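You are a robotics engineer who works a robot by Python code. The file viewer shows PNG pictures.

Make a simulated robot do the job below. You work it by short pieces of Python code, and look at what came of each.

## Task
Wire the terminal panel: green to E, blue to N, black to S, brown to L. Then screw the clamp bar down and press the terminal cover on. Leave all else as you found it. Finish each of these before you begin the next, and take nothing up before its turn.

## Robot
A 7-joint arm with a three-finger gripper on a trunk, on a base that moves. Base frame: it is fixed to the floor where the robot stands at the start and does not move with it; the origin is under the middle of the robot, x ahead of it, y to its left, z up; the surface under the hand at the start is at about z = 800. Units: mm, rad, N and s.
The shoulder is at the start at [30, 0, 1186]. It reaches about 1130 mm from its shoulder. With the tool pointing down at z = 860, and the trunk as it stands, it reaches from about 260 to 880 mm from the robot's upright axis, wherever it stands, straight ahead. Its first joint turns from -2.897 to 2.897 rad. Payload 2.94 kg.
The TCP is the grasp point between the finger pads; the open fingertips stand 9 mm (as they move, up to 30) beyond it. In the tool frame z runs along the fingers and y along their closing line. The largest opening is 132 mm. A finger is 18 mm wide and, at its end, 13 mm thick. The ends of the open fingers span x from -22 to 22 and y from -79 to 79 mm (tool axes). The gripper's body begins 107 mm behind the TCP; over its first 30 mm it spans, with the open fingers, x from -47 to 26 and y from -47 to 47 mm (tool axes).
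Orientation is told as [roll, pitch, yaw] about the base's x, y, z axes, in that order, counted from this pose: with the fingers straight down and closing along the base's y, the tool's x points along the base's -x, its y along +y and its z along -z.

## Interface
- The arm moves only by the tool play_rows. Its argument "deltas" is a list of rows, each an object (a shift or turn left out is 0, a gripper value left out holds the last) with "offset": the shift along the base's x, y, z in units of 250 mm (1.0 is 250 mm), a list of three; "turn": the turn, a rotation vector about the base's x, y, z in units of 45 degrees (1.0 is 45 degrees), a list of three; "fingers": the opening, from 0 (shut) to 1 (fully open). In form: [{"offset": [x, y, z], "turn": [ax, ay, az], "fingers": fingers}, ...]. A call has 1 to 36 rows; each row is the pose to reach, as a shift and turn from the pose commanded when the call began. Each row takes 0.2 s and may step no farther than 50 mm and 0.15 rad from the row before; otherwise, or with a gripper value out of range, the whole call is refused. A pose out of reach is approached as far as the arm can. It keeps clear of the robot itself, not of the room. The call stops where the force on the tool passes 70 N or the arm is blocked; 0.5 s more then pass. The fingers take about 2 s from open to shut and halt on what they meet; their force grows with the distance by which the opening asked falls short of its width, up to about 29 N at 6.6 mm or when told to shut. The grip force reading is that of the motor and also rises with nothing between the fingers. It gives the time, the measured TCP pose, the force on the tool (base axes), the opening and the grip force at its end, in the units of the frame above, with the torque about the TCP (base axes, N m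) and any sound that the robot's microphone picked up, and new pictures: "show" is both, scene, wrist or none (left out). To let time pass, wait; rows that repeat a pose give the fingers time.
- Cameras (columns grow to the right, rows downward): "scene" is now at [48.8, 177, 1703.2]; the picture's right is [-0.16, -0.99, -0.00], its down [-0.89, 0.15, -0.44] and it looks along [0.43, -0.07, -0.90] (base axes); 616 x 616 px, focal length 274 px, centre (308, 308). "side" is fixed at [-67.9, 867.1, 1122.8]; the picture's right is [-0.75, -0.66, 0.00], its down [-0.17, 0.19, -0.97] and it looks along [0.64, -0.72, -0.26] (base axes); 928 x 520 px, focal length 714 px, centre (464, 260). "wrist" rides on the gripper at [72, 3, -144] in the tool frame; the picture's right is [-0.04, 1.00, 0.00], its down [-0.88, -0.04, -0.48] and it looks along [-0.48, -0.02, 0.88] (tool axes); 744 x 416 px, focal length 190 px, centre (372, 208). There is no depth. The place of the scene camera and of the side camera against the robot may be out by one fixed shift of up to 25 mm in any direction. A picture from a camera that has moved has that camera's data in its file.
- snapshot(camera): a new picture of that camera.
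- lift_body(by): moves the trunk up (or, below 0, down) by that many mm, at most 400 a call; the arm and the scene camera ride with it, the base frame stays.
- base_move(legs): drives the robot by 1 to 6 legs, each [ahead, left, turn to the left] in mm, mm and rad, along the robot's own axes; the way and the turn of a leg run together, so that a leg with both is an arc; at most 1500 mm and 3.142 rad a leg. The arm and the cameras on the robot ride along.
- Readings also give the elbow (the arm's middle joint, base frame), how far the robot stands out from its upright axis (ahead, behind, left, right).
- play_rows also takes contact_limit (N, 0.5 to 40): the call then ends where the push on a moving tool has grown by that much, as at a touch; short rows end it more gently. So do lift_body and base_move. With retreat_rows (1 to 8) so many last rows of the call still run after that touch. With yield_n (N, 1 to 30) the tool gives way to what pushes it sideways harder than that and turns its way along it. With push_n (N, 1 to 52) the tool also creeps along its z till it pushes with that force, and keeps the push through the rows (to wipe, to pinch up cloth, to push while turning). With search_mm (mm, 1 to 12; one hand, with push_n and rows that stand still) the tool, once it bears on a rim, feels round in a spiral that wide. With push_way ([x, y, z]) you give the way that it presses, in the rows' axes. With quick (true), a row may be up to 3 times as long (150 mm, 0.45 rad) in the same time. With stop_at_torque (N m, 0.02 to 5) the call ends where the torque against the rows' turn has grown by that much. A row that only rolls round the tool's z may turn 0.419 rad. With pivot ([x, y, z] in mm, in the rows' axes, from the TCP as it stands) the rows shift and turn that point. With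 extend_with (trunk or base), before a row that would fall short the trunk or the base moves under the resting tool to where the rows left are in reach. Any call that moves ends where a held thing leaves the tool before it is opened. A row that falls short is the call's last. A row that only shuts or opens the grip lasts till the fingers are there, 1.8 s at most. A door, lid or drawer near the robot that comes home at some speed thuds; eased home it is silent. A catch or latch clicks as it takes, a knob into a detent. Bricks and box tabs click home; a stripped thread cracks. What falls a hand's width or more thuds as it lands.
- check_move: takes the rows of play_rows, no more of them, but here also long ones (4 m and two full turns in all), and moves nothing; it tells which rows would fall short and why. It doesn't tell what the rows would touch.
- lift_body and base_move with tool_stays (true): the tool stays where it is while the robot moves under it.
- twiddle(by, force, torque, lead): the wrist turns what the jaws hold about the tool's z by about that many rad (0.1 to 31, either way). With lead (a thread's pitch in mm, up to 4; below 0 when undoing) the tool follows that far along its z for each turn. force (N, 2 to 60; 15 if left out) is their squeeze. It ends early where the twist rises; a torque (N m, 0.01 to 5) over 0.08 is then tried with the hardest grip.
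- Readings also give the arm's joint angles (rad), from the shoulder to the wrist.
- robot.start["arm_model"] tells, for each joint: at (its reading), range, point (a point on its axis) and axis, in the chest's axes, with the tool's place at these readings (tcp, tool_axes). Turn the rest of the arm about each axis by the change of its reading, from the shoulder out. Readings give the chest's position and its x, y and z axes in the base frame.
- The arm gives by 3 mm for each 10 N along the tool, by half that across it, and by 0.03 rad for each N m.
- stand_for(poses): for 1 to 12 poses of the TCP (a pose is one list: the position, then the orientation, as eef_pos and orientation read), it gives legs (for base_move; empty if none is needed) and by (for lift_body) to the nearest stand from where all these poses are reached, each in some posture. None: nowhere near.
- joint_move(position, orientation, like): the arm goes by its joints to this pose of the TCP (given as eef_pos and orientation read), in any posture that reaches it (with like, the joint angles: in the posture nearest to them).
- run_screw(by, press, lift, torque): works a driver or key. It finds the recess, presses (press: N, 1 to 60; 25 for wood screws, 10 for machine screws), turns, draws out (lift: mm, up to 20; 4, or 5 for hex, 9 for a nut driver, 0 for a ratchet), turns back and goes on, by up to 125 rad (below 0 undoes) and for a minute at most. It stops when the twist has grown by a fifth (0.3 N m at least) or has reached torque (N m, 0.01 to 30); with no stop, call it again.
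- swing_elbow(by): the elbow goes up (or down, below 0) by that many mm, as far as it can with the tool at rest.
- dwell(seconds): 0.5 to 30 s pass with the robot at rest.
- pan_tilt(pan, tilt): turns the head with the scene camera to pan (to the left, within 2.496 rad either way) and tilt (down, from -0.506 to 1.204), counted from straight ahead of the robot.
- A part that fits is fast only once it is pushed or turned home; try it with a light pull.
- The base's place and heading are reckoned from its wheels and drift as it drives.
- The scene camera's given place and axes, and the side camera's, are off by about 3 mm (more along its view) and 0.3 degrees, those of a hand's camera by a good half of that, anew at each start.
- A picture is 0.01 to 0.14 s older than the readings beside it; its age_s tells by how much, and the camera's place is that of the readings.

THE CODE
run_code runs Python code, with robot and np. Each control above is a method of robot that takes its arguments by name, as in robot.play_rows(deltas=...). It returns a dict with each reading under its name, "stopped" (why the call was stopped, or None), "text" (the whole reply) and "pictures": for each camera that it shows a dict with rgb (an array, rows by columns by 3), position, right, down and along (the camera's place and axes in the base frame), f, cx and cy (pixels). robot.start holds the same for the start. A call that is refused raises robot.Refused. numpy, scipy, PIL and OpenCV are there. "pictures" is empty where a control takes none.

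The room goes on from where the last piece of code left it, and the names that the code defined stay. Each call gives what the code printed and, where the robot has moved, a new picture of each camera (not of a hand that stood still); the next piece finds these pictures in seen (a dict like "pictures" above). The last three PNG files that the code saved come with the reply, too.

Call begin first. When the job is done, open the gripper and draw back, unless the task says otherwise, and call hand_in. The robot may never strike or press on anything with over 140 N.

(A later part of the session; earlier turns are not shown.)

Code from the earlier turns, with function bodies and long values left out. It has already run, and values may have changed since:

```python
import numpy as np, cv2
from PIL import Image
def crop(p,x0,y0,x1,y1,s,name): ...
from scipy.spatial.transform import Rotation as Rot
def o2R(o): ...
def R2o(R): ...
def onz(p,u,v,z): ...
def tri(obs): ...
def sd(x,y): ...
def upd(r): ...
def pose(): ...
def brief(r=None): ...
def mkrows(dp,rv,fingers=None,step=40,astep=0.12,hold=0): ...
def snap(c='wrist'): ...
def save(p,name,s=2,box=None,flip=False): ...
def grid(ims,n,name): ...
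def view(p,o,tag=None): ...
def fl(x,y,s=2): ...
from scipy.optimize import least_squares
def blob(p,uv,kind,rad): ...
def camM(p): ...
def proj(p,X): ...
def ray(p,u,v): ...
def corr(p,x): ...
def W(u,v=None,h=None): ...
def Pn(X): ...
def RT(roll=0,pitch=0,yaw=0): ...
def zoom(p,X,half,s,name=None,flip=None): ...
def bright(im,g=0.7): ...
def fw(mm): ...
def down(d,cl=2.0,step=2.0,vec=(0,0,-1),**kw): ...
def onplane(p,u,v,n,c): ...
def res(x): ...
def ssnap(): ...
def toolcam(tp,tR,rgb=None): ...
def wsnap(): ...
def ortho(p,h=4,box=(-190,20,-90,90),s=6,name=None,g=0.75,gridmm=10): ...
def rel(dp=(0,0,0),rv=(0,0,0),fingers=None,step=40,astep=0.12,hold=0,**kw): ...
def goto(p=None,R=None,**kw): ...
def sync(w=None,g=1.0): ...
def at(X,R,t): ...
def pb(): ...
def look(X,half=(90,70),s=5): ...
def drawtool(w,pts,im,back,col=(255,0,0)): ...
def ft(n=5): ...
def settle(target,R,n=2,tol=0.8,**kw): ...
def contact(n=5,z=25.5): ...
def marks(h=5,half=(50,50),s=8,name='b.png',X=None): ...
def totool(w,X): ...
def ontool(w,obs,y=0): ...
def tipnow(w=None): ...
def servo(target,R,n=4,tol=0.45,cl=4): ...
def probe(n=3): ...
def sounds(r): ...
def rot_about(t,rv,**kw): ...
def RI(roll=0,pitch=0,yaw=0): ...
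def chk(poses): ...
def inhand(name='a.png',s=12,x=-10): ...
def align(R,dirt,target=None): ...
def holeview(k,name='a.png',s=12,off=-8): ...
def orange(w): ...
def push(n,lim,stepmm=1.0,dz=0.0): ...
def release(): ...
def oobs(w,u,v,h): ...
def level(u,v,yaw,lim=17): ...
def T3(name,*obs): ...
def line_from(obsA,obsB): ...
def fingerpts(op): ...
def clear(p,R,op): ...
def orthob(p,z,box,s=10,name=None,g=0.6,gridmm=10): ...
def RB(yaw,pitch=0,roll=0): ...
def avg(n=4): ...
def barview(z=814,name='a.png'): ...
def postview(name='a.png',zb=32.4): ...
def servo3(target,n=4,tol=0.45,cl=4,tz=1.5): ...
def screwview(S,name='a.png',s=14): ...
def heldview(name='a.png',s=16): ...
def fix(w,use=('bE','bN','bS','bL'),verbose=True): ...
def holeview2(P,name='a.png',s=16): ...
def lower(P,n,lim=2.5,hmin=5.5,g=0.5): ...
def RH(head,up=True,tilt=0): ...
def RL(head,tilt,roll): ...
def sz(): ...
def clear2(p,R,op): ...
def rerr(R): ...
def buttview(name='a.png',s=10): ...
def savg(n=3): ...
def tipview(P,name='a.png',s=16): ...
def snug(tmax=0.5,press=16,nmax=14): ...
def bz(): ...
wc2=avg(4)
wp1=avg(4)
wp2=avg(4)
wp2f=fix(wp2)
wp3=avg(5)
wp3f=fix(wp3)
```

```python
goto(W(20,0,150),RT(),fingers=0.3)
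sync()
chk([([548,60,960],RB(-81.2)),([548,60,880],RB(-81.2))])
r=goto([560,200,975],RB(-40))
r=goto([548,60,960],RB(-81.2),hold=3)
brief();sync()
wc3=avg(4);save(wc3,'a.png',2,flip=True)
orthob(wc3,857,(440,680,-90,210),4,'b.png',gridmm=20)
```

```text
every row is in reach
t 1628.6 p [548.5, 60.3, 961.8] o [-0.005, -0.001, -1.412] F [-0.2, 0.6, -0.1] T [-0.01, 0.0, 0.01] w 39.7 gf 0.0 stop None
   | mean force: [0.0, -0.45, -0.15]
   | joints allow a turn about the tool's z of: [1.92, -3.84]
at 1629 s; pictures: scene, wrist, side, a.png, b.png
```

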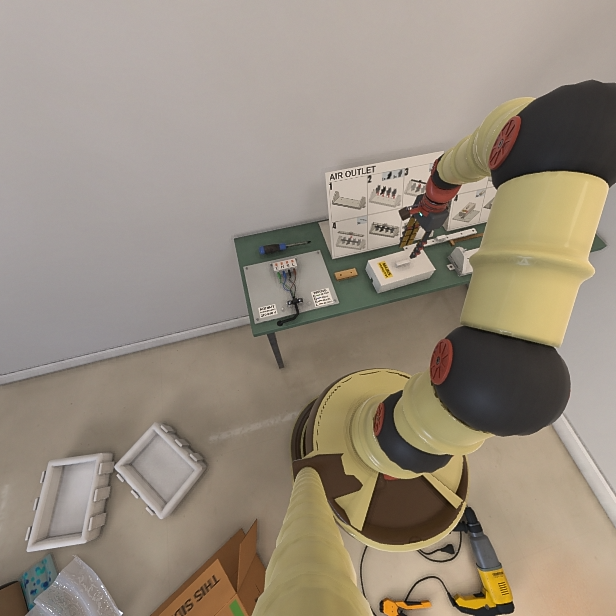

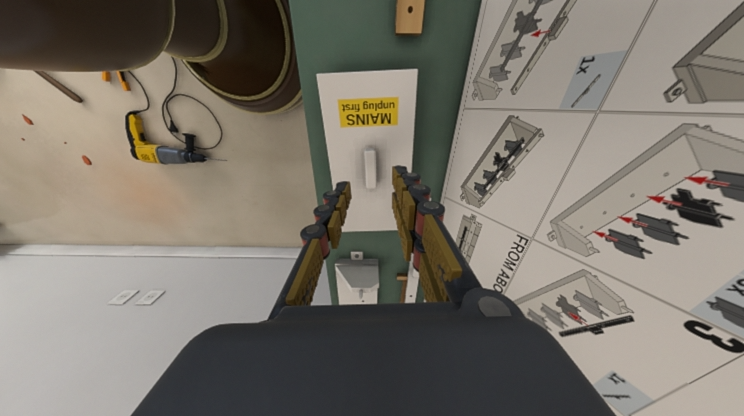

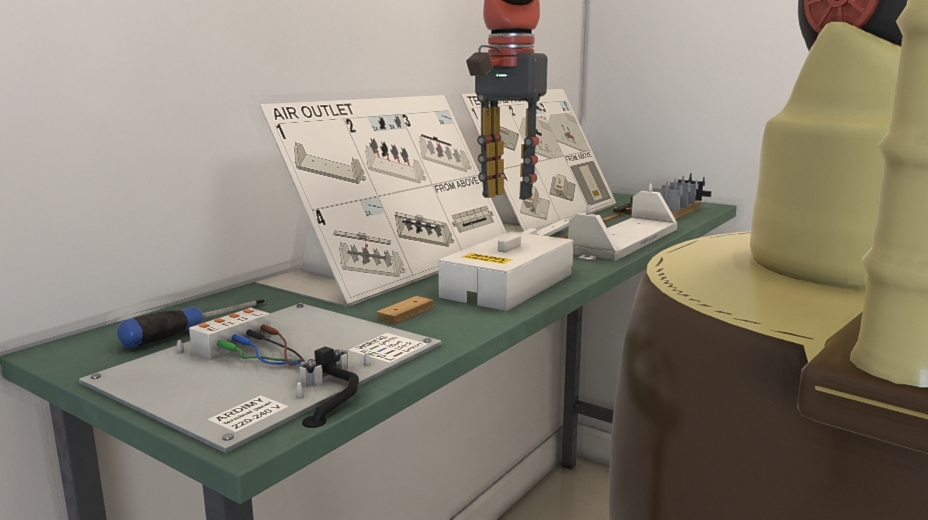

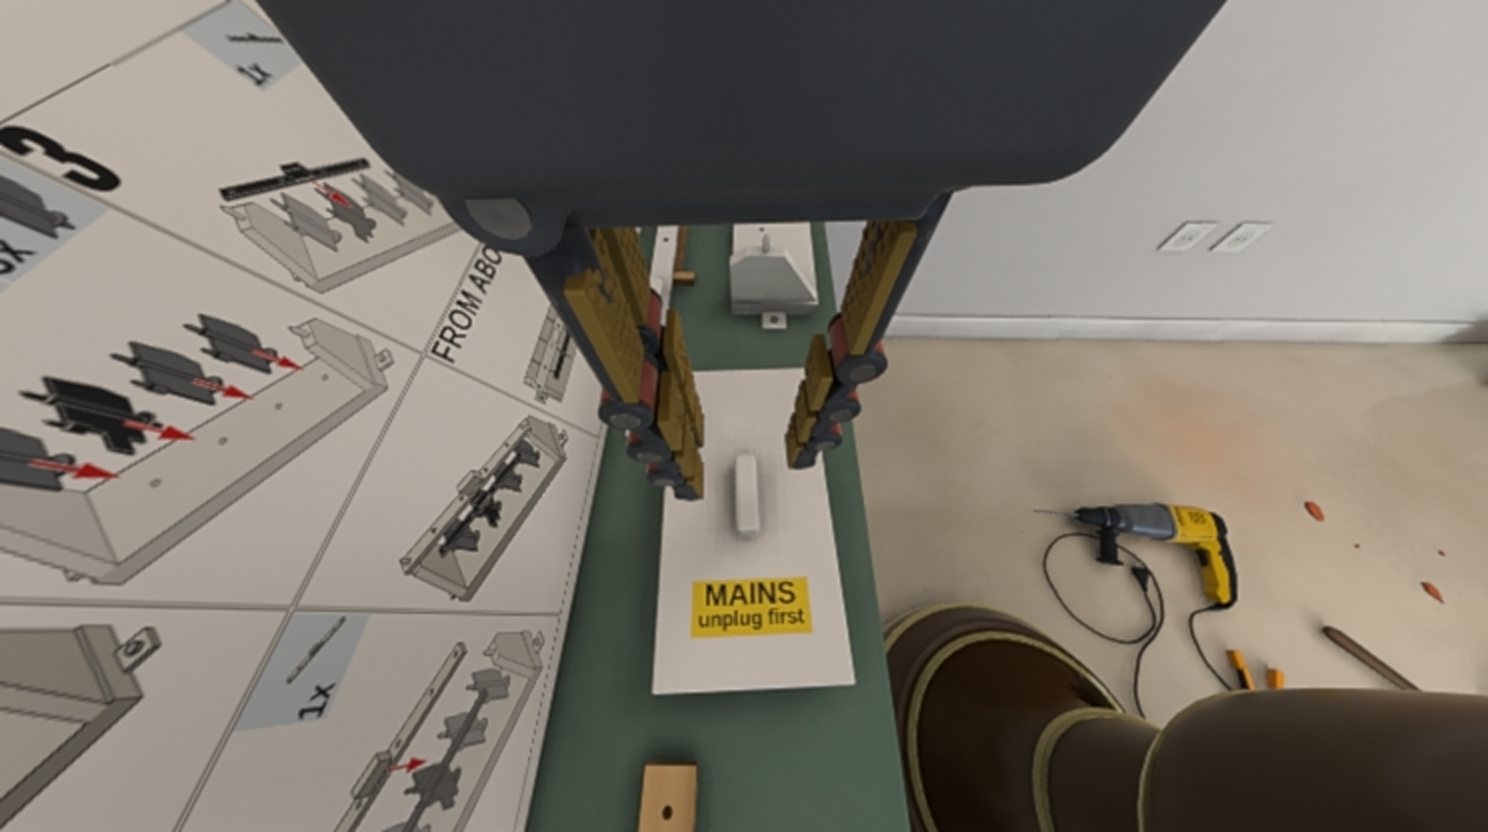

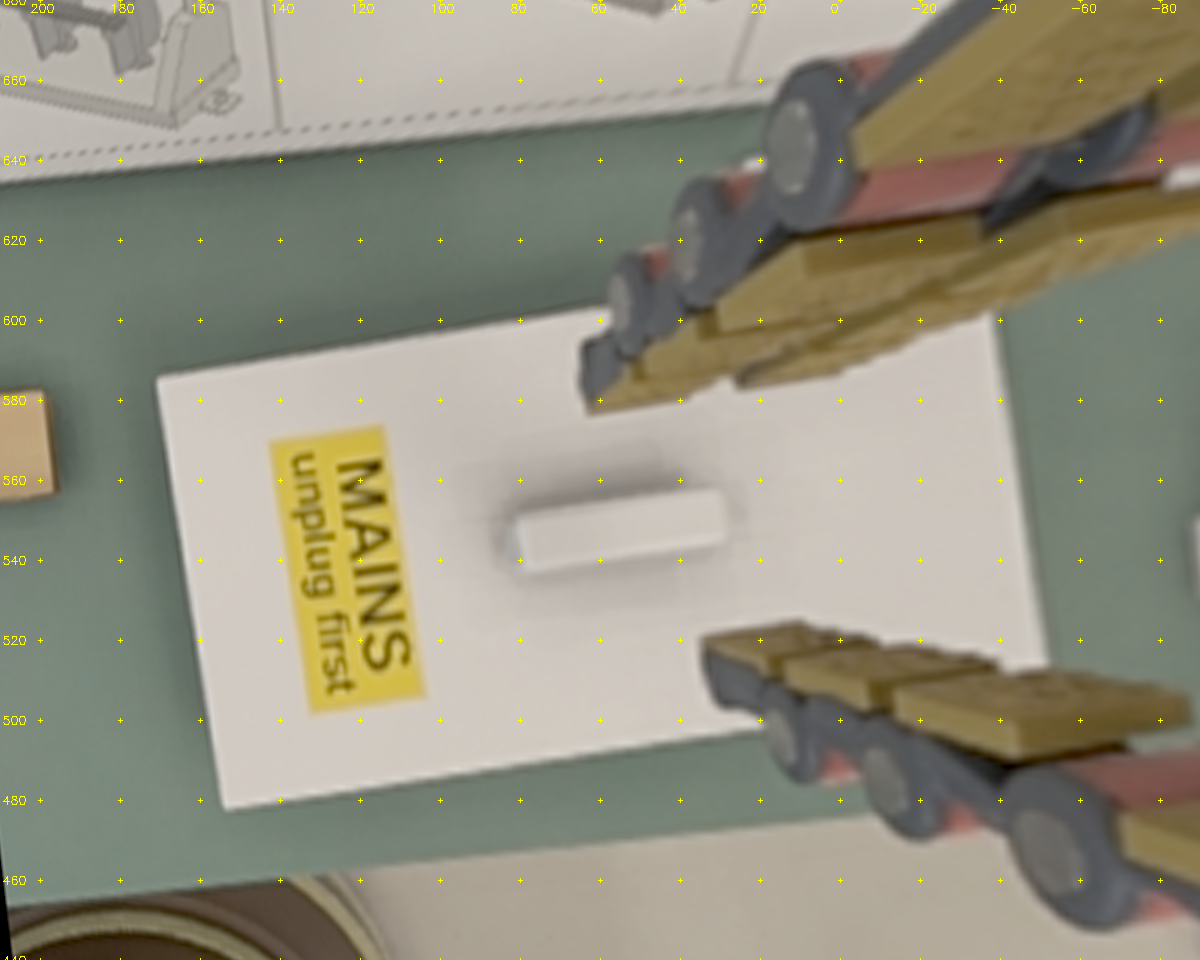

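```python
from scipy.ndimage import map_coordinates
def edgepts(w,A,B,n=20,half=3.0,sign=None,minc=18,ch=None):
    """subpixel edge points near the projected segment A-B (3D)"""
    g=w['rgb'].astype(float);g=g.mean(2) if ch is None else g@np.array(ch,float)
    g=cv2.GaussianBlur(g,(0,0),0.6)
    out=[]
    for t in np.linspace(0,1,n):
        X=A+(B-A)*t;uv=proj(w,X);uv2=proj(w,X+(B-A)*0.01);tt=(uv2-uv)/np.linalg.norm(uv2-uv);nn=np.array([-tt[1],tt[0]])
        if not(3<uv[0]<g.shape[1]-3 and 3<uv[1]<g.shape[0]-3): continue
        s=np.arange(-half,half+.01,0.1)
        pr=np.mean([map_coordinates(g,[uv[1]-.5+s*nn[1]+k*tt[1],uv[0]-.5+s*nn[0]+k*tt[0]],order=3,prefilter=False) for k in(-1,0,1)],0)
        gr=np.gradient(pr,s);gr=np.abs(gr) if sign is None else gr*sign
        i=gr.argmax()
        if i<5 or i>len(s)-6 or gr[i]<minc/2.5: continue
        m=(np.abs(s-s[i])<1.0);ww=np.clip(gr[m]-0.5*gr[i],0,None);s0=(s[m]*ww).sum()/ww.sum()
        out.append(uv+s0*nn)
    return np.array(out)
def lineres(w,A,B,pts):
    # residual in px of the image points from the 3D line A-B
    nrm=np.cross(A-w['position'],B-w['position']);nrm/=np.linalg.norm(nrm)
    return np.array([ray(w,*p)[1]@nrm for p in pts])*w['f']
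def rect(c,R,L,Wd): return [c+R@np.array([sx*L/2,sy*Wd/2,0]) for sx,sy in((1,1),(1,-1),(-1,-1),(-1,1))]
def mkc(x): return rect(x[:3],RB(x[3]),x[4],x[5])
x=np.array([548,59.5,857,-81.2,209.5,109.5])
segs={'wc2':(wc2,[(0,.05,.95),(1,.05,.95),(2,.05,.95),(3,.05,.95)]),'wc3':(wc3,[(0,.05,.95),(1,.03,.45),(2,.2,.8),(3,.55,.97)])}
for it in range(2):
    obs=[]
    C=mkc(x)
    for nm,(w,ss) in segs.items():
        for k,a,b in ss:
            A,B=C[k],C[(k+1)%4];pts=edgepts(w,A+(B-A)*a,A+(B-A)*b)
            if len(pts): obs.append((nm,w,k,pts))
    # far view from the panel: near end's top edge
    A,B=C[0],C[1];pts=edgepts(wp2f,A+(B-A)*.05,A+(B-A)*.9,half=4,minc=8);obs.append(('wp2',wp2f,0,pts))
    def res(x):
        C=mkc(x);return np.concatenate([lineres(w,C[k],C[(k+1)%4],p) for nm,w,k,p in obs])
    s=least_squares(res,x,loss='soft_l1',f_scale=0.3);x=s.x;print(x)
C=mkc(x)
for nm,w,k,p in obs: print(nm,k,len(p),lineres(w,C[k],C[(k+1)%4],p).mean().round(2),lineres(w,C[k],C[(k+1)%4],p).std().round(2))
xc=x.copy()
im,back=zoom(wp2f,C[0],(90,70),6);drawtool(wp2f,C+[c-[0,0,x[2]-802.5] for c in C],im,back);Image.fromarray(im).save('a.png')
sv=savg(2);im,back=zoom(sv,x[:3]-[0,0,10],(85,55),7);drawtool(sv,C+[c-[0,0,x[2]-802.5] for c in C]+rect(x[:3]+[0,0,15],RB(x[3]),48,12),im,back);Image.fromarray(im).save('b.png')
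```

```text
[547.8   59.82 858.47 -81.03 208.13 109.02]
[547.8   59.82 858.47 -81.03 208.13 109.02]
wc2 0 20 0.13 0.09
wc2 1 20 -0.1 0.15
wc2 2 20 0.13 0.08
wc2 3 20 0.29 0.11
wc3 0 20 -0.11 0.04
wc3 1 20 0.08 0.07
wc3 2 20 -0.16 0.09
wc3 3 20 -0.27 0.05
code151:39: RuntimeWarning: Mean of empty slice.
  for nm,w,k,p in obs: print(nm,k,len(p),lineres(w,C[k],C[(k+1)%4],p).mean().round(2),lineres(w,C[k],C[(k+1)%4],p).std().round(2))
numpy/_core/_methods.py:144: RuntimeWarning: invalid value encountered in scalar divide
  ret = ret.dtype.type(ret / rcount)
numpy/_core/_methods.py:222: RuntimeWarning: Degrees of freedom <= 0 for slice
  ret = _var(a, axis=axis, dtype=dtype, out=out, ddof=ddof,
numpy/_core/_methods.py:180: RuntimeWarning: invalid value encountered in divide
  arrmean = um.true_divide(arrmean, div, out=arrmean,
numpy/_core/_methods.py:214: RuntimeWarning: invalid value encountered in scalar divide
  ret = ret.dtype.type(ret / rcount)
wp2 0 0 nan nan
at 1629 s; pictures: a.png, b.png
```

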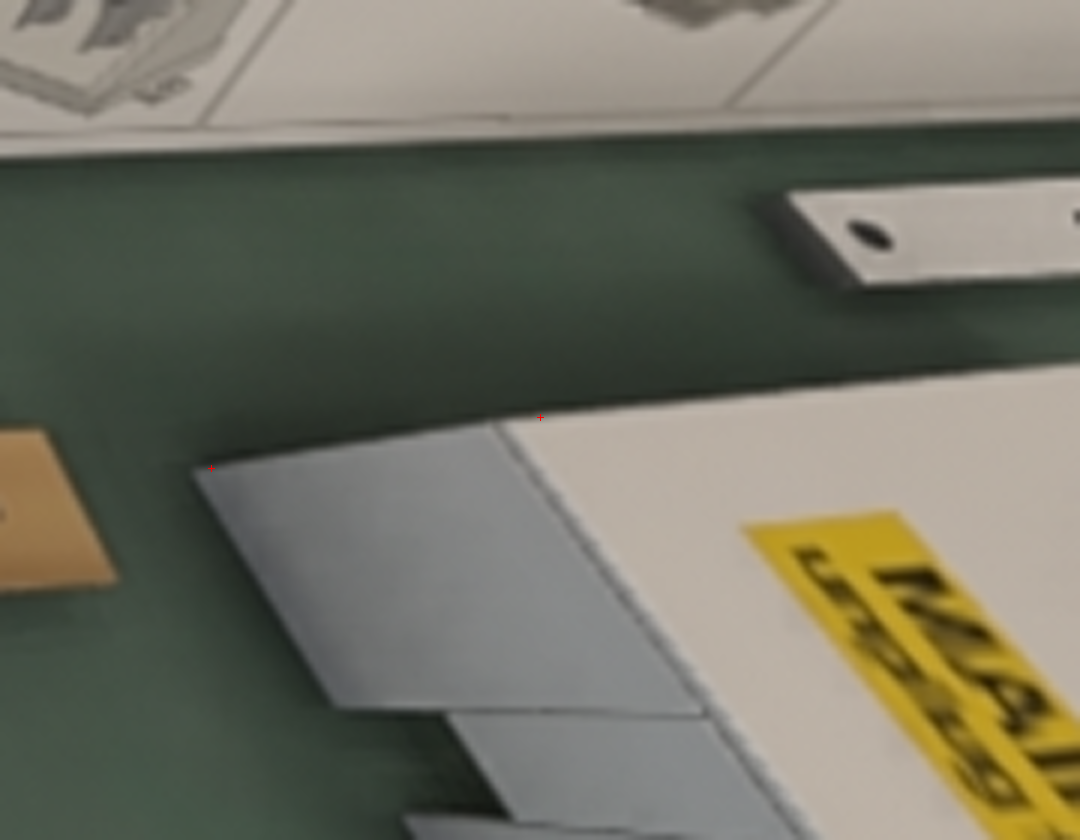

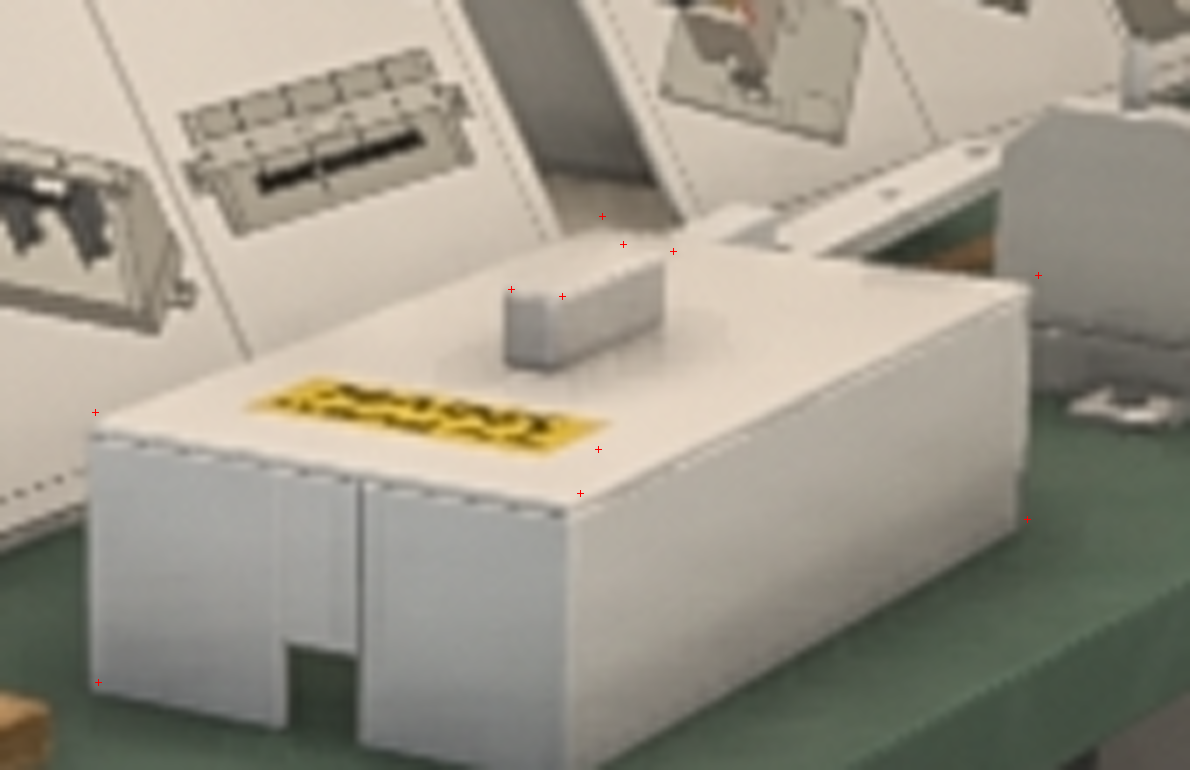

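```python
r=settle([547.8,59.3,903],RB(-81.0),fingers=0.25)
brief()
wc4=avg(4)
def covfit(w,z,x0,ss=[(0,.05,.95),(1,.03,.3),(2,.42,.58),(3,.7,.97)],LW=None,verbose=True):
    x=np.array(x0,float)
    for it in range(2):
        obs=[];C=rect([x[0],x[1],z],RB(x[2]),x[3],x[4])
        for k,a,b in ss:
            A,B=C[k],C[(k+1)%4];pts=edgepts(w,A+(B-A)*a,A+(B-A)*b,half=4)
            if len(pts): obs.append((k,pts))
        def res(x):
            C=rect([x[0],x[1],z],RB(x[2]),x[3],x[4]);return np.concatenate([lineres(w,C[k],C[(k+1)%4],p) for k,p in obs]+[(x[3:]-np.array(x0[3:]))*0.02])
        s=least_squares(res,x,loss='soft_l1',f_scale=0.3);x=s.x
    if verbose: print(x,[(k,len(p)) for k,p in obs],np.sqrt(np.mean(s.fun**2)).round(2),'in tool',totool(w,[x[0],x[1],z]))
    return x
for z in(854,856,858):
    covfit(wc3,z,[548,59.5,-81,210,110],ss=[(0,.05,.95),(1,.03,.45),(2,.2,.8),(3,.55,.97)]);covfit(wc4,z,[548,59.5,-81,210,110])
save(wc4,'a.png',3,box=(172,0,572,330),flip=True)
sv=savg(2);im,back=zoom(sv,[548,60,870],(85,55),7,'b.png')
```

```text
t 1631.0 p [547.3, 59.7, 903.7] o [-0.001, -0.001, -1.423] F [-0.2, -0.5, 0.0] T [0.02, 0.0, -0.01] w 33.0 gf 0.1 stop None
   | mean force: [0.03, -0.04, 0.53]
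   | joints allow a turn about the tool's z of: [1.92, -3.84]
[547.54  58.54 -81.15 211.39 110.72] [(0, 20), (1, 20), (2, 20), (3, 20)] 0.06 in tool [ -1.48  -0.69 107.81]
[546.73  57.99 -81.28 212.34 111.18] [(0, 20), (1, 20), (2, 20), (3, 20)] 0.04 in tool [-1.56 -0.76 49.7 ]
[547.49  59.13 -81.15 209.72 109.84] [(0, 20), (1, 20), (2, 20), (3, 20)] 0.06 in tool [ -0.89  -0.65 105.81]
[546.67  58.75 -81.28 210.16 110.03] [(0, 20), (1, 20), (2, 20), (3, 20)] 0.04 in tool [-0.8  -0.72 47.7 ]
[547.45  59.71 -81.15 208.04 108.97] [(0, 20), (1, 20), (2, 20), (3, 20)] 0.06 in tool [ -0.31  -0.61 103.8 ]
[546.6   59.51 -81.28 207.98 108.89] [(0, 20), (1, 20), (2, 20), (3, 20)] 0.04 in tool [-0.04 -0.67 45.7 ]
at 1631 s; pictures: scene, wrist, side, a.png, b.png
```

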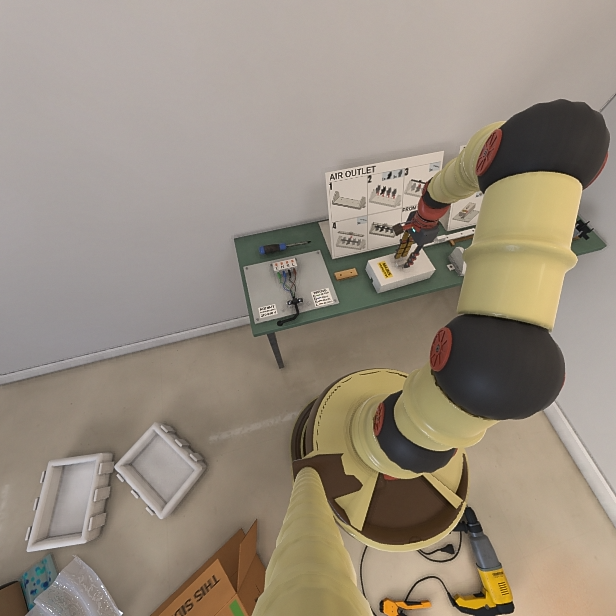

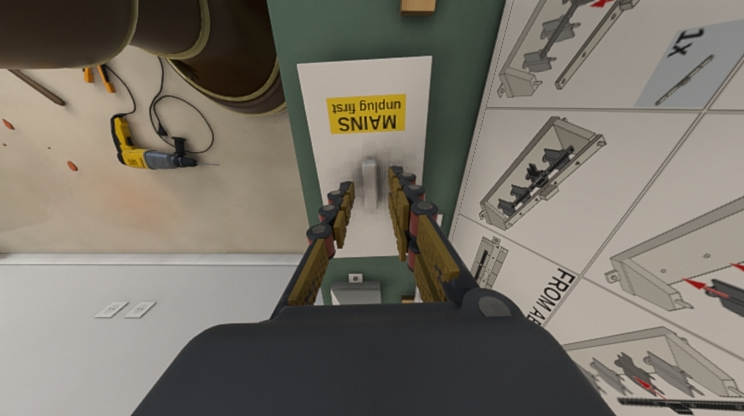

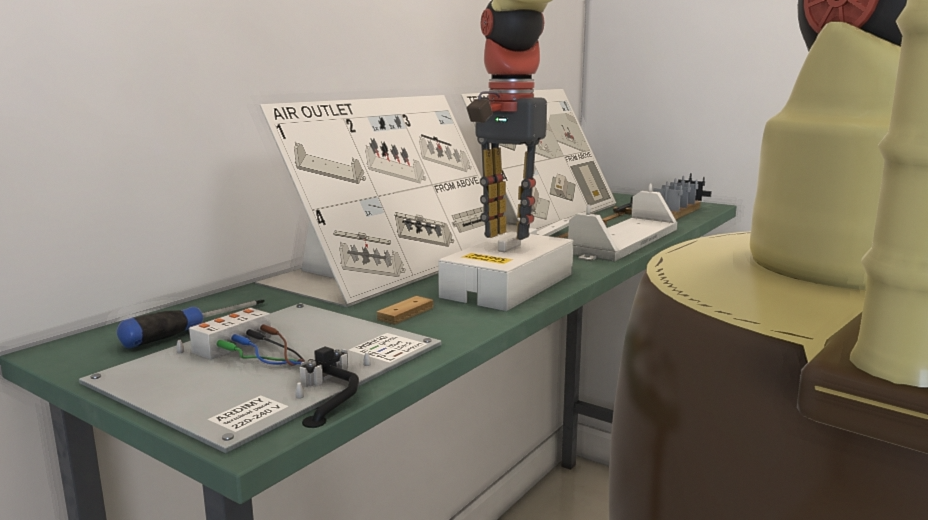

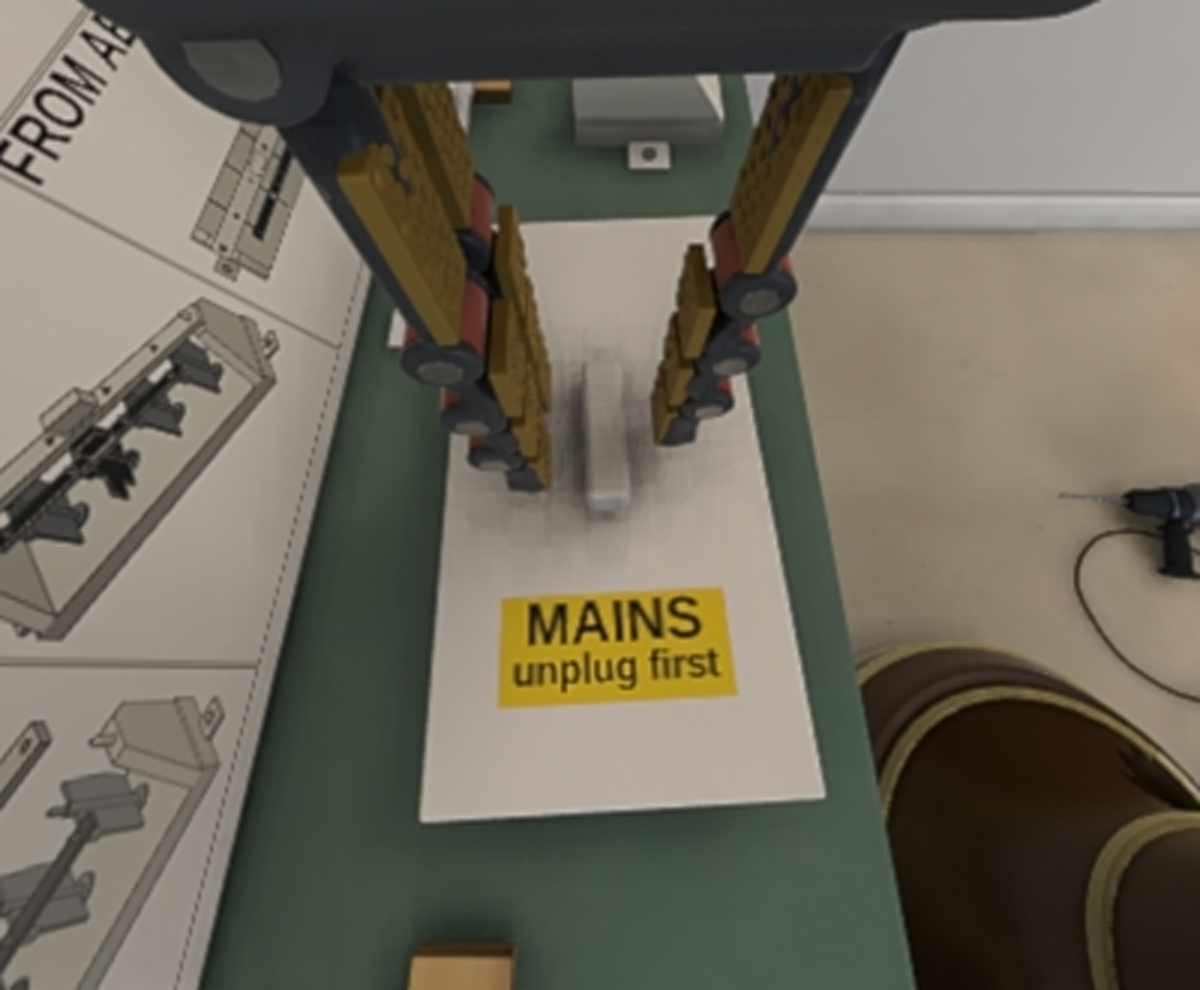

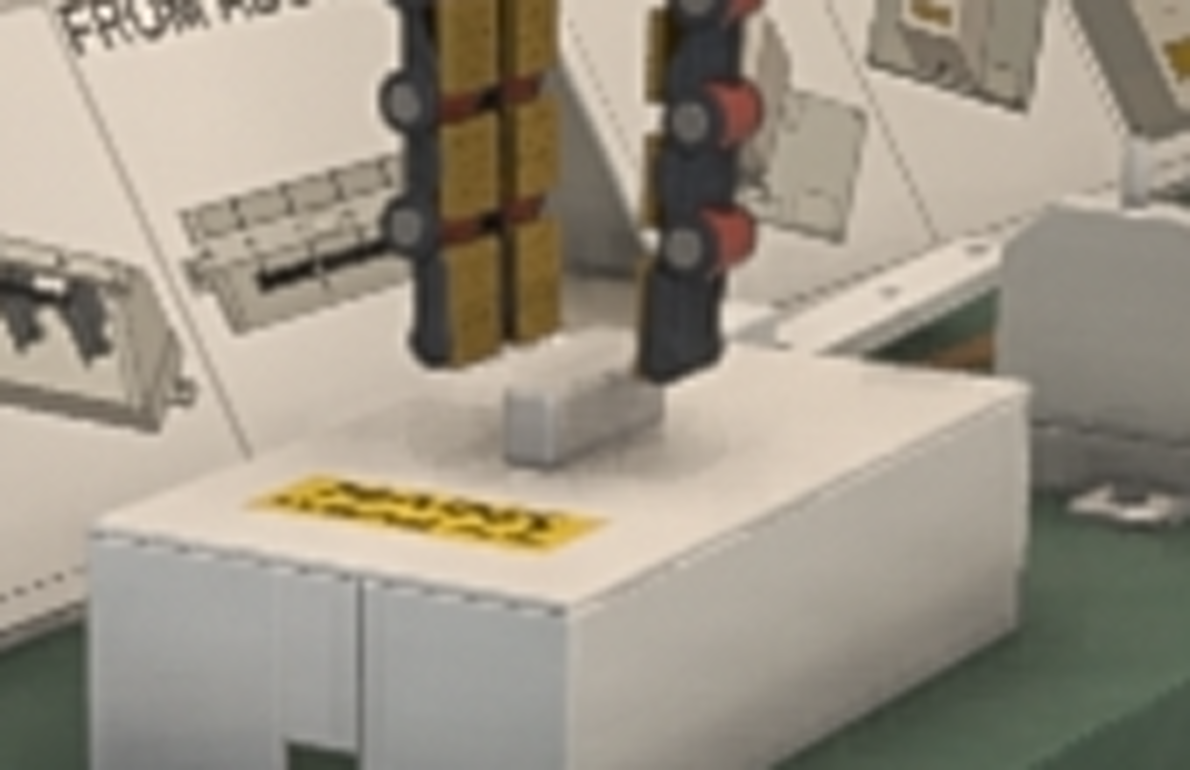

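```python
F0,T0=ft(2);print(F0,T0)
r=rel([0,-0.6,-13],step=5,contact_limit=4);brief()
if not r['stopped']:
    r=rel([0,0,-13],step=1.0,contact_limit=3);brief()
F1,T1=ft(2);print(F1,T1,pose()[0])
wc5=avg(3)
zt=pose()[0][2]-26.8
for z in(zt,): covfit(wc5,z,[548,59.5,-81,210,110],ss=[(0,.05,.95),(1,.03,.3),(2,.42,.58),(3,.7,.97)]);print(z)
sv=savg(2);im,back=zoom(sv,[548,60,870],(85,55),7,'b.png')
```

```text
[-0.15  0.12  0.08] [ 0.01  0.01 -0.03]
t 1633.0 p [548.5, 60.3, 891.1] o [-0.001, -0.001, -1.423] F [0.1, 0.2, 0.2] T [-0.01, 0.01, 0.04] w 33.0 gf 0.0 stop None
   | joints allow a turn about the tool's z of: [1.92, -3.84]
t 1634.9 p [547.7, 59.2, 885.3] o [-0.001, -0.001, -1.423] F [-0.4, -0.4, 0.7] T [0.0, -0.06, 0.01] w 33.0 gf 0.1 stop stopped in row 7: the force on the tool changed by as much as was asked; the commanded pose now lies on the row's line, as far along as the tool got
   | joints allow a turn about the tool's z of: [1.92, -3.84]
   | stopped in row 7: the force on the tool changed by as much as was asked; the commanded pose now lies on the row's line, as far along as the tool got
[-0.06  0.12 -0.16] [-0.01  0.01  0.  ] [547.8  59.1 885.5]
[546.72  61.1  -81.3  206.32 107.99] [(0, 20), (1, 20), (2, 20), (3, 20)] 0.04 in tool [ 2.17 -0.74 26.8 ]
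858.7
at 1636 s; pictures: scene, wrist, side, b.png
```

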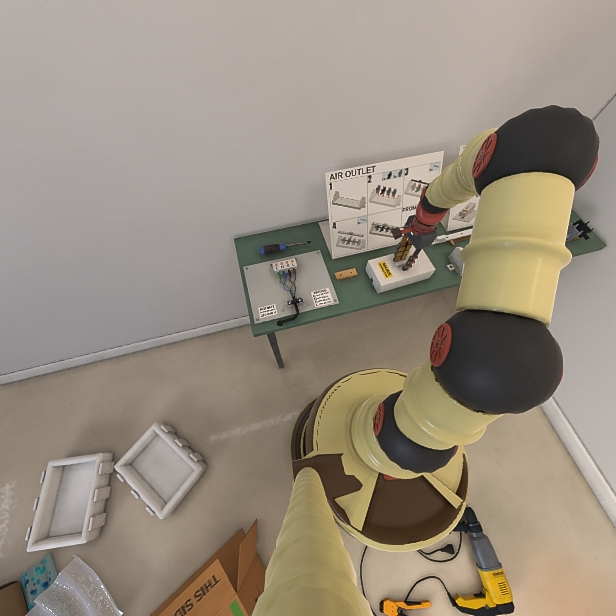

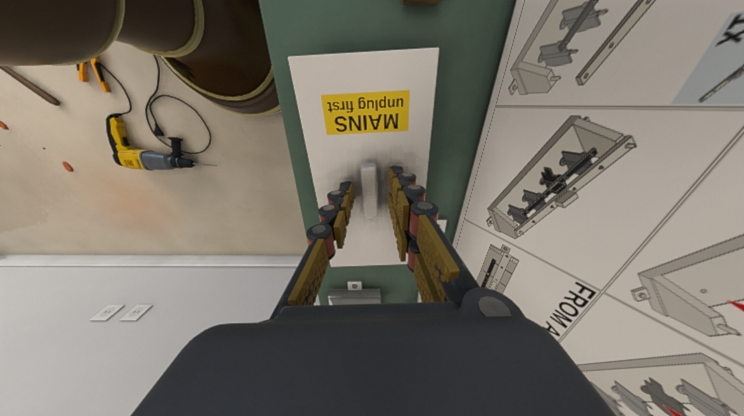

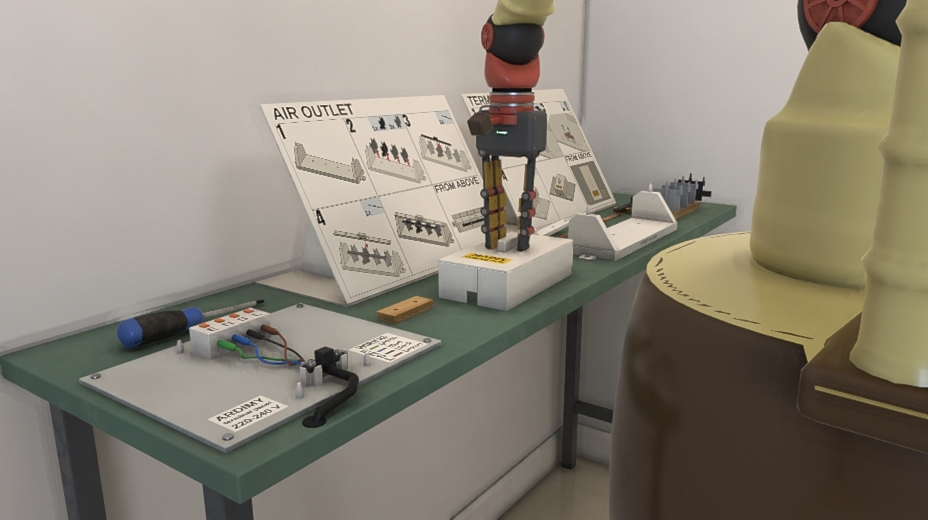

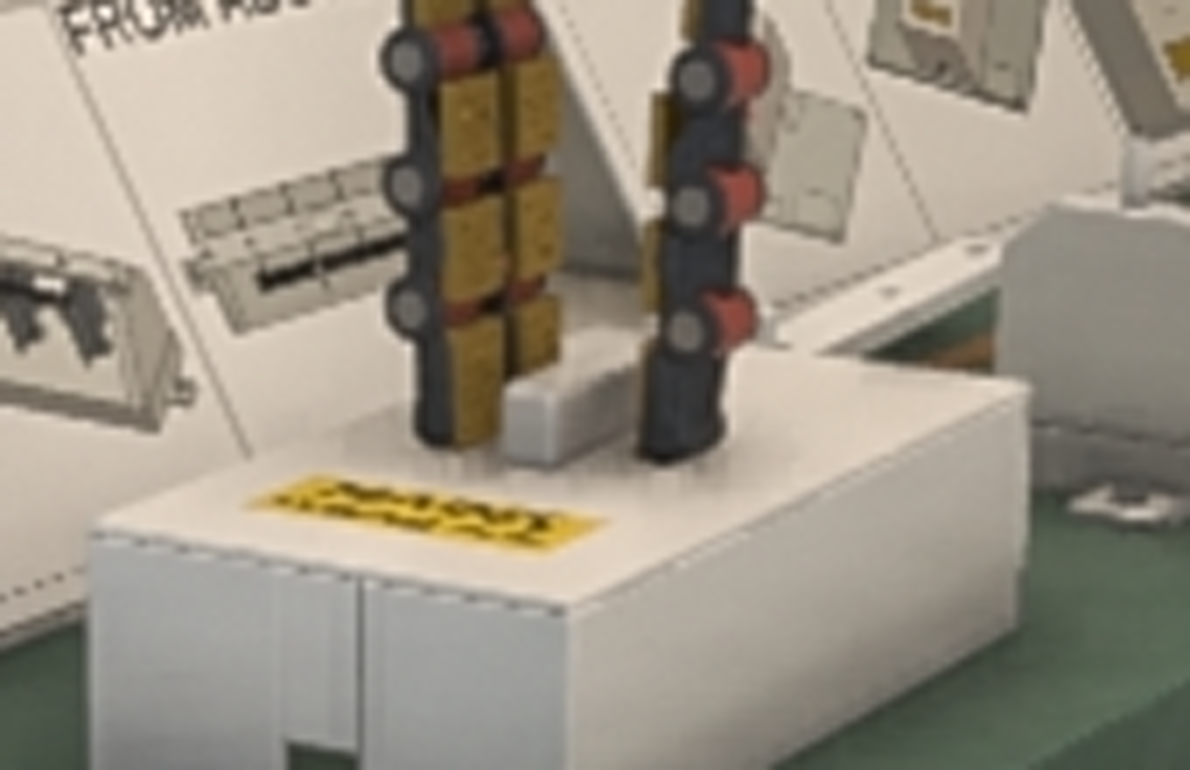

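```python
r=rel([0,0,-7],step=0.7,contact_limit=4.5);brief()
F1,T1=ft(2);print(F1,T1,pose()[0])
wc6=avg(3)
zt=pose()[0][2]-26.8
for z in(zt,): covfit(wc6,z,[548,59.5,-81,210,110],ss=[(0,.05,.95),(1,.03,.3),(2,.42,.58),(3,.7,.97)]);print(z)
```

```text
t 1637.2 p [548.2, 59.6, 885.3] o [-0.001, -0.001, -1.423] F [1.1, 0.2, 0.0] T [-0.01, 0.04, 0.01] w 33.0 gf 0.1 stop stopped in row 4: the force on the tool changed by as much as was asked; the commanded pose now lies on the row's line, as far along as the tool got
   | joints allow a turn about the tool's z of: [1.92, -3.84]
   | stopped in row 4: the force on the tool changed by as much as was asked; the commanded pose now lies on the row's line, as far along as the tool got
[-0.12 -0.28  0.18] [ 0.01 -0.01  0.01] [548.   59.5 885.3]
[546.87  61.25 -81.29 206.65 108.13] [(0, 20), (1, 20), (2, 20), (3, 20)] 0.05 in tool [ 1.92 -0.83 26.8 ]
858.5
at 1638 s; pictures: scene, wrist, side
```

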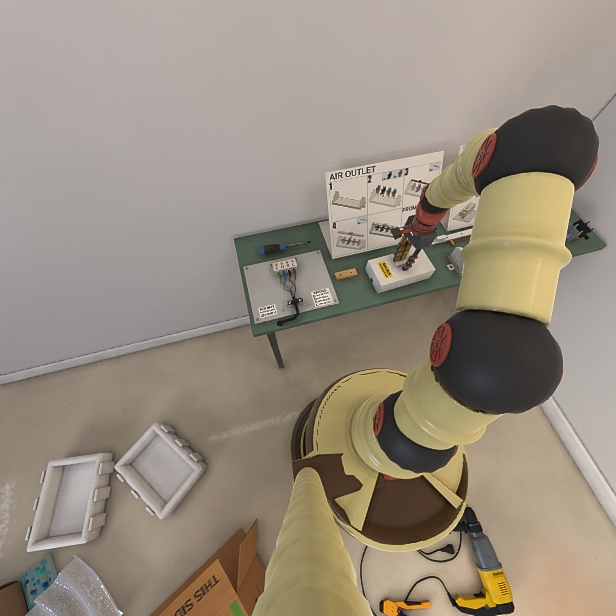

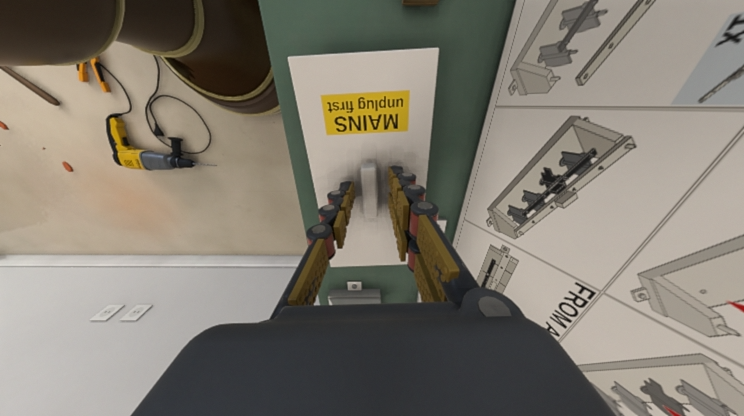

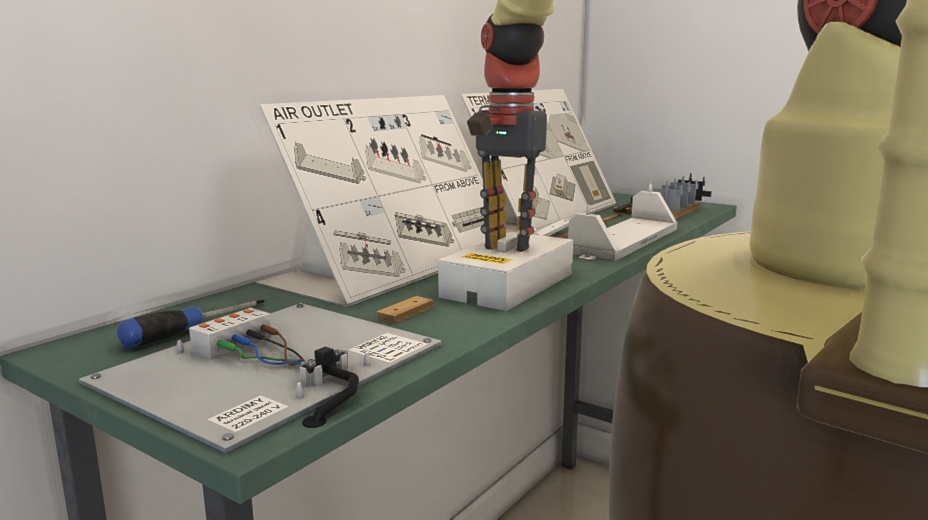

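```python
rel([-0.5,0.7,0.3],fingers=0.16,hold=3)
r=rel(fingers=0.0,hold=5);brief()
F1,T1=ft(2);print(F1,T1)
sync()
r=rel([0,0,15],step=3,hold=2);brief()
F2,T2=ft(3);print(F2,T2)
def inhand(w,x0=(1.5,0,27.5,0,0,0),L=208,Wd=109,ss=[(0,.05,.95),(1,.03,.45),(1,.8,.97),(2,.03,.15),(2,.85,.97),(3,.03,.2),(3,.55,.97)],verbose=True):
    x=np.array(x0,float)
    def mk(x): return rect(w['tp']+w['tR']@x[:3],w['tR']@Rot.from_rotvec(x[3:]*1e-3).as_matrix(),L,Wd)
    for it in range(2):
        obs=[];C=mk(x)
        for k,a,b in ss:
            A,B=C[k],C[(k+1)%4];pts=edgepts(w,A+(B-A)*a,A+(B-A)*b,half=3,n=max(5,int(25*(b-a))))
            if len(pts): obs.append((k,pts))
        def res(x):
            C=mk(x);return np.concatenate([lineres(w,C[k],C[(k+1)%4],p)/0.2 for k,p in obs]+[(x-np.array(x0))/[3,3,2,15,15,30]])
        s=least_squares(res,x,loss='cauchy');x=s.x
    C=mk(x)
    if verbose: print('inhand',x,[(k,len(p),float(np.median(lineres(w,C[k],C[(k+1)%4],p)).round(2))) for k,p in obs])
    return x,C,obs
wh1=avg(4);xh,C,ob=inhand(wh1)
im,back=zoom(wh1,wh1['tp'],(130,150),3);drawtool(wh1,C,im,back);Image.fromarray(im).save('a.png')
sv=savg(2);im,back=zoom(sv,[548,60,860],(85,60),7,'b.png')
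```

```text
t 1641.6 p [548.0, 59.4, 885.4] o [-0.002, 0.004, -1.42] F [-1.2, 0.7, 0.9] T [0.35, -0.01, 0.03] w 13.9 gf 28.8 stop None
   | mean force: [-0.12, 0.01, 0.25]
   | joints allow a turn about the tool's z of: [1.92, -3.84]
[-0.01  0.08  0.66] [-0.17 -0.02 -0.05]
t 1644.1 p [548.0, 60.0, 899.2] o [-0.002, 0.002, -1.42] F [0.9, -0.8, -2.1] T [0.0, 0.01, -0.05] w 13.9 gf 29.3 stop None
   | mean force: [0.14, -0.49, -1.26]
   | joints allow a turn about the tool's z of: [1.92, -3.84]
[-0.13  0.22 -1.06] [-0.02 -0.01 -0.01]
inhand [-0.27  0.18 28.26 -3.03 -4.44 -0.15] [(0, 22, -0.0), (1, 10, 0.0), (1, 2, 0.02), (2, 2, 0.03), (3, 10, -0.01)]
at 1646 s; pictures: scene, wrist, side, a.png, b.png
```

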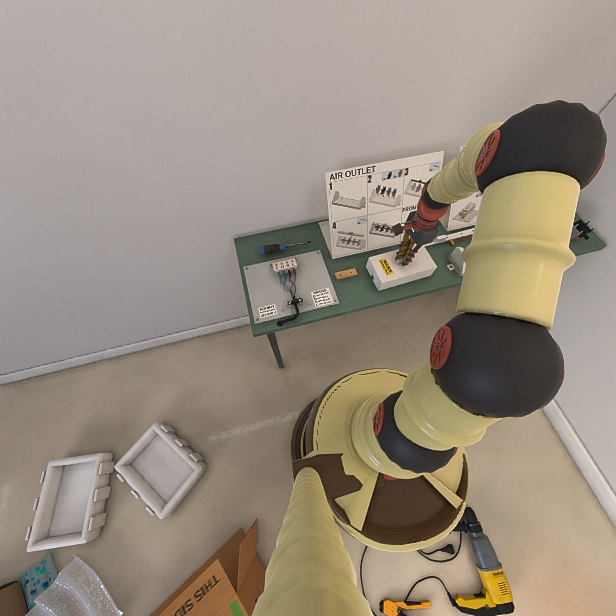

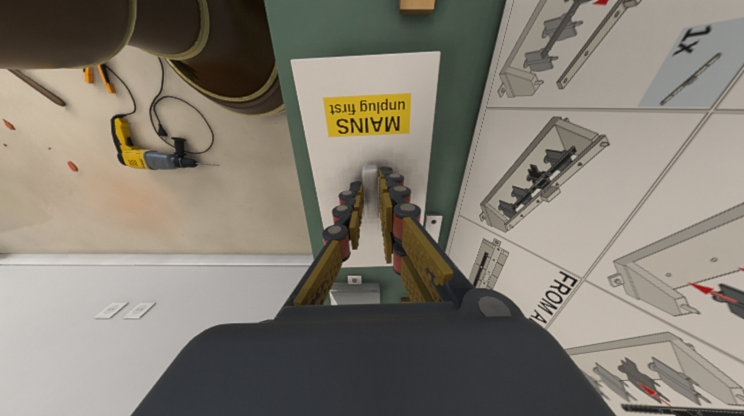

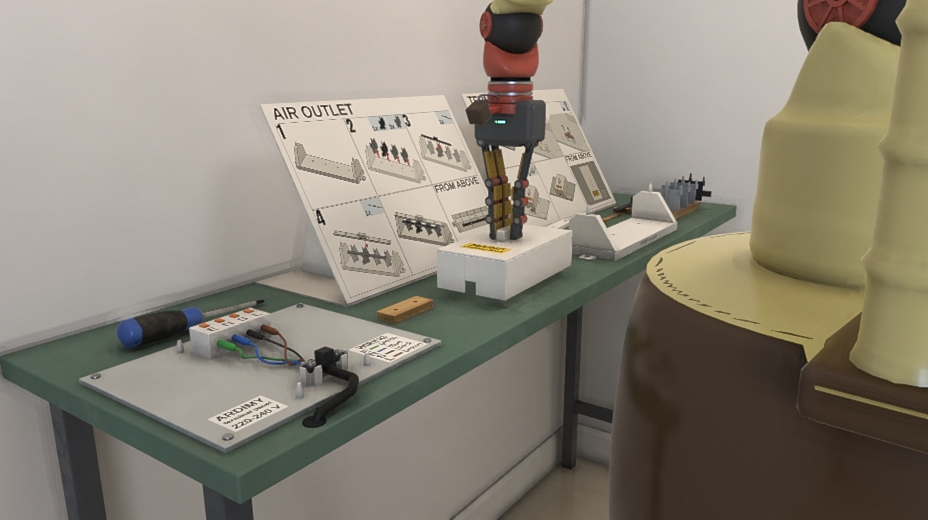

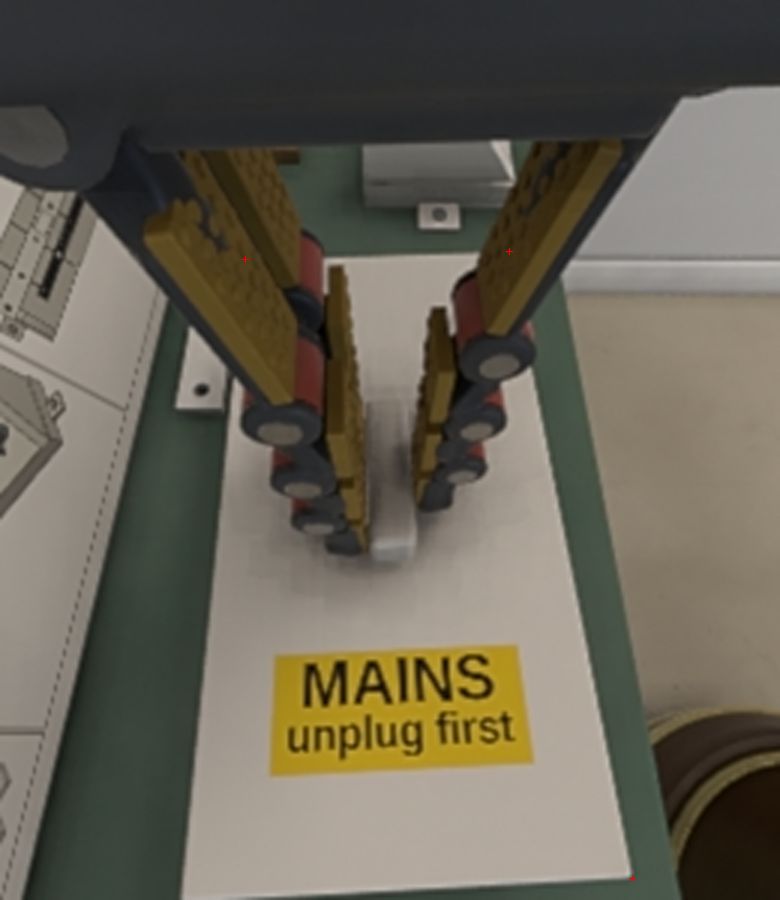

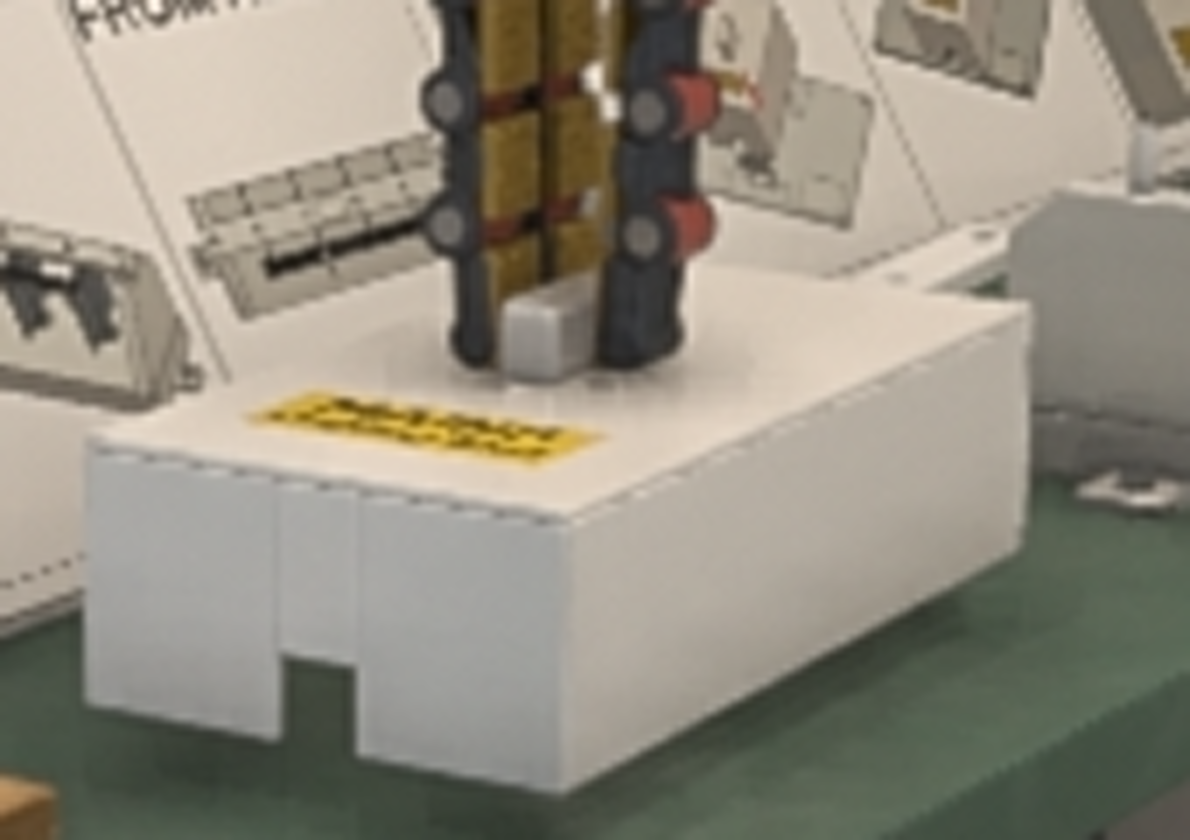

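```python
SS=[(0,.05,.95),(1,.03,.45),(2,.36,.64),(3,.55,.97)]
xh,C,ob=inhand(wh1,ss=SS)
r=goto([548,60,970],step=15)
r=goto([555,400,970],step=25)
r=goto(W(-49,0,150),RT(),step=20,astep=0.08,hold=3);brief()
print(Pn(pose()[0]),rerr(RT()))
wh2=avg(4);xh,C,ob=inhand(wh2,ss=SS)
save(wh2,'a.png',2,flip=True)
ortho(wh2,0,(-190,80,-170,170),3.5,'b.png',gridmm=20)
```

```text
inhand [-0.27  0.22 28.34 -1.15 -3.44 -0.33] [(0, 22, -0.01), (1, 10, 0.0), (2, 7, 0.03), (3, 10, -0.01)]
t 1655.6 p [562.0, 461.8, 960.1] o [0.009, -0.002, 0.099] F [0.0, 0.9, -0.6] T [-0.02, -0.03, 0.04] w 13.9 gf 29.0 stop None
   | mean force: [0.05, 0.18, -0.91]
   | joints allow a turn about the tool's z of: [2.793, -3.142]
[-50.03   0.5  151.6 ] [-0.52 -0.12  0.23]
inhand [-0.09  0.36 28.62 -3.42 -8.01  0.08] [(0, 22, -0.01), (1, 8, -0.01), (2, 7, 0.02), (3, 10, 0.0)]
at 1656 s; pictures: scene, wrist, side, a.png, b.png
```

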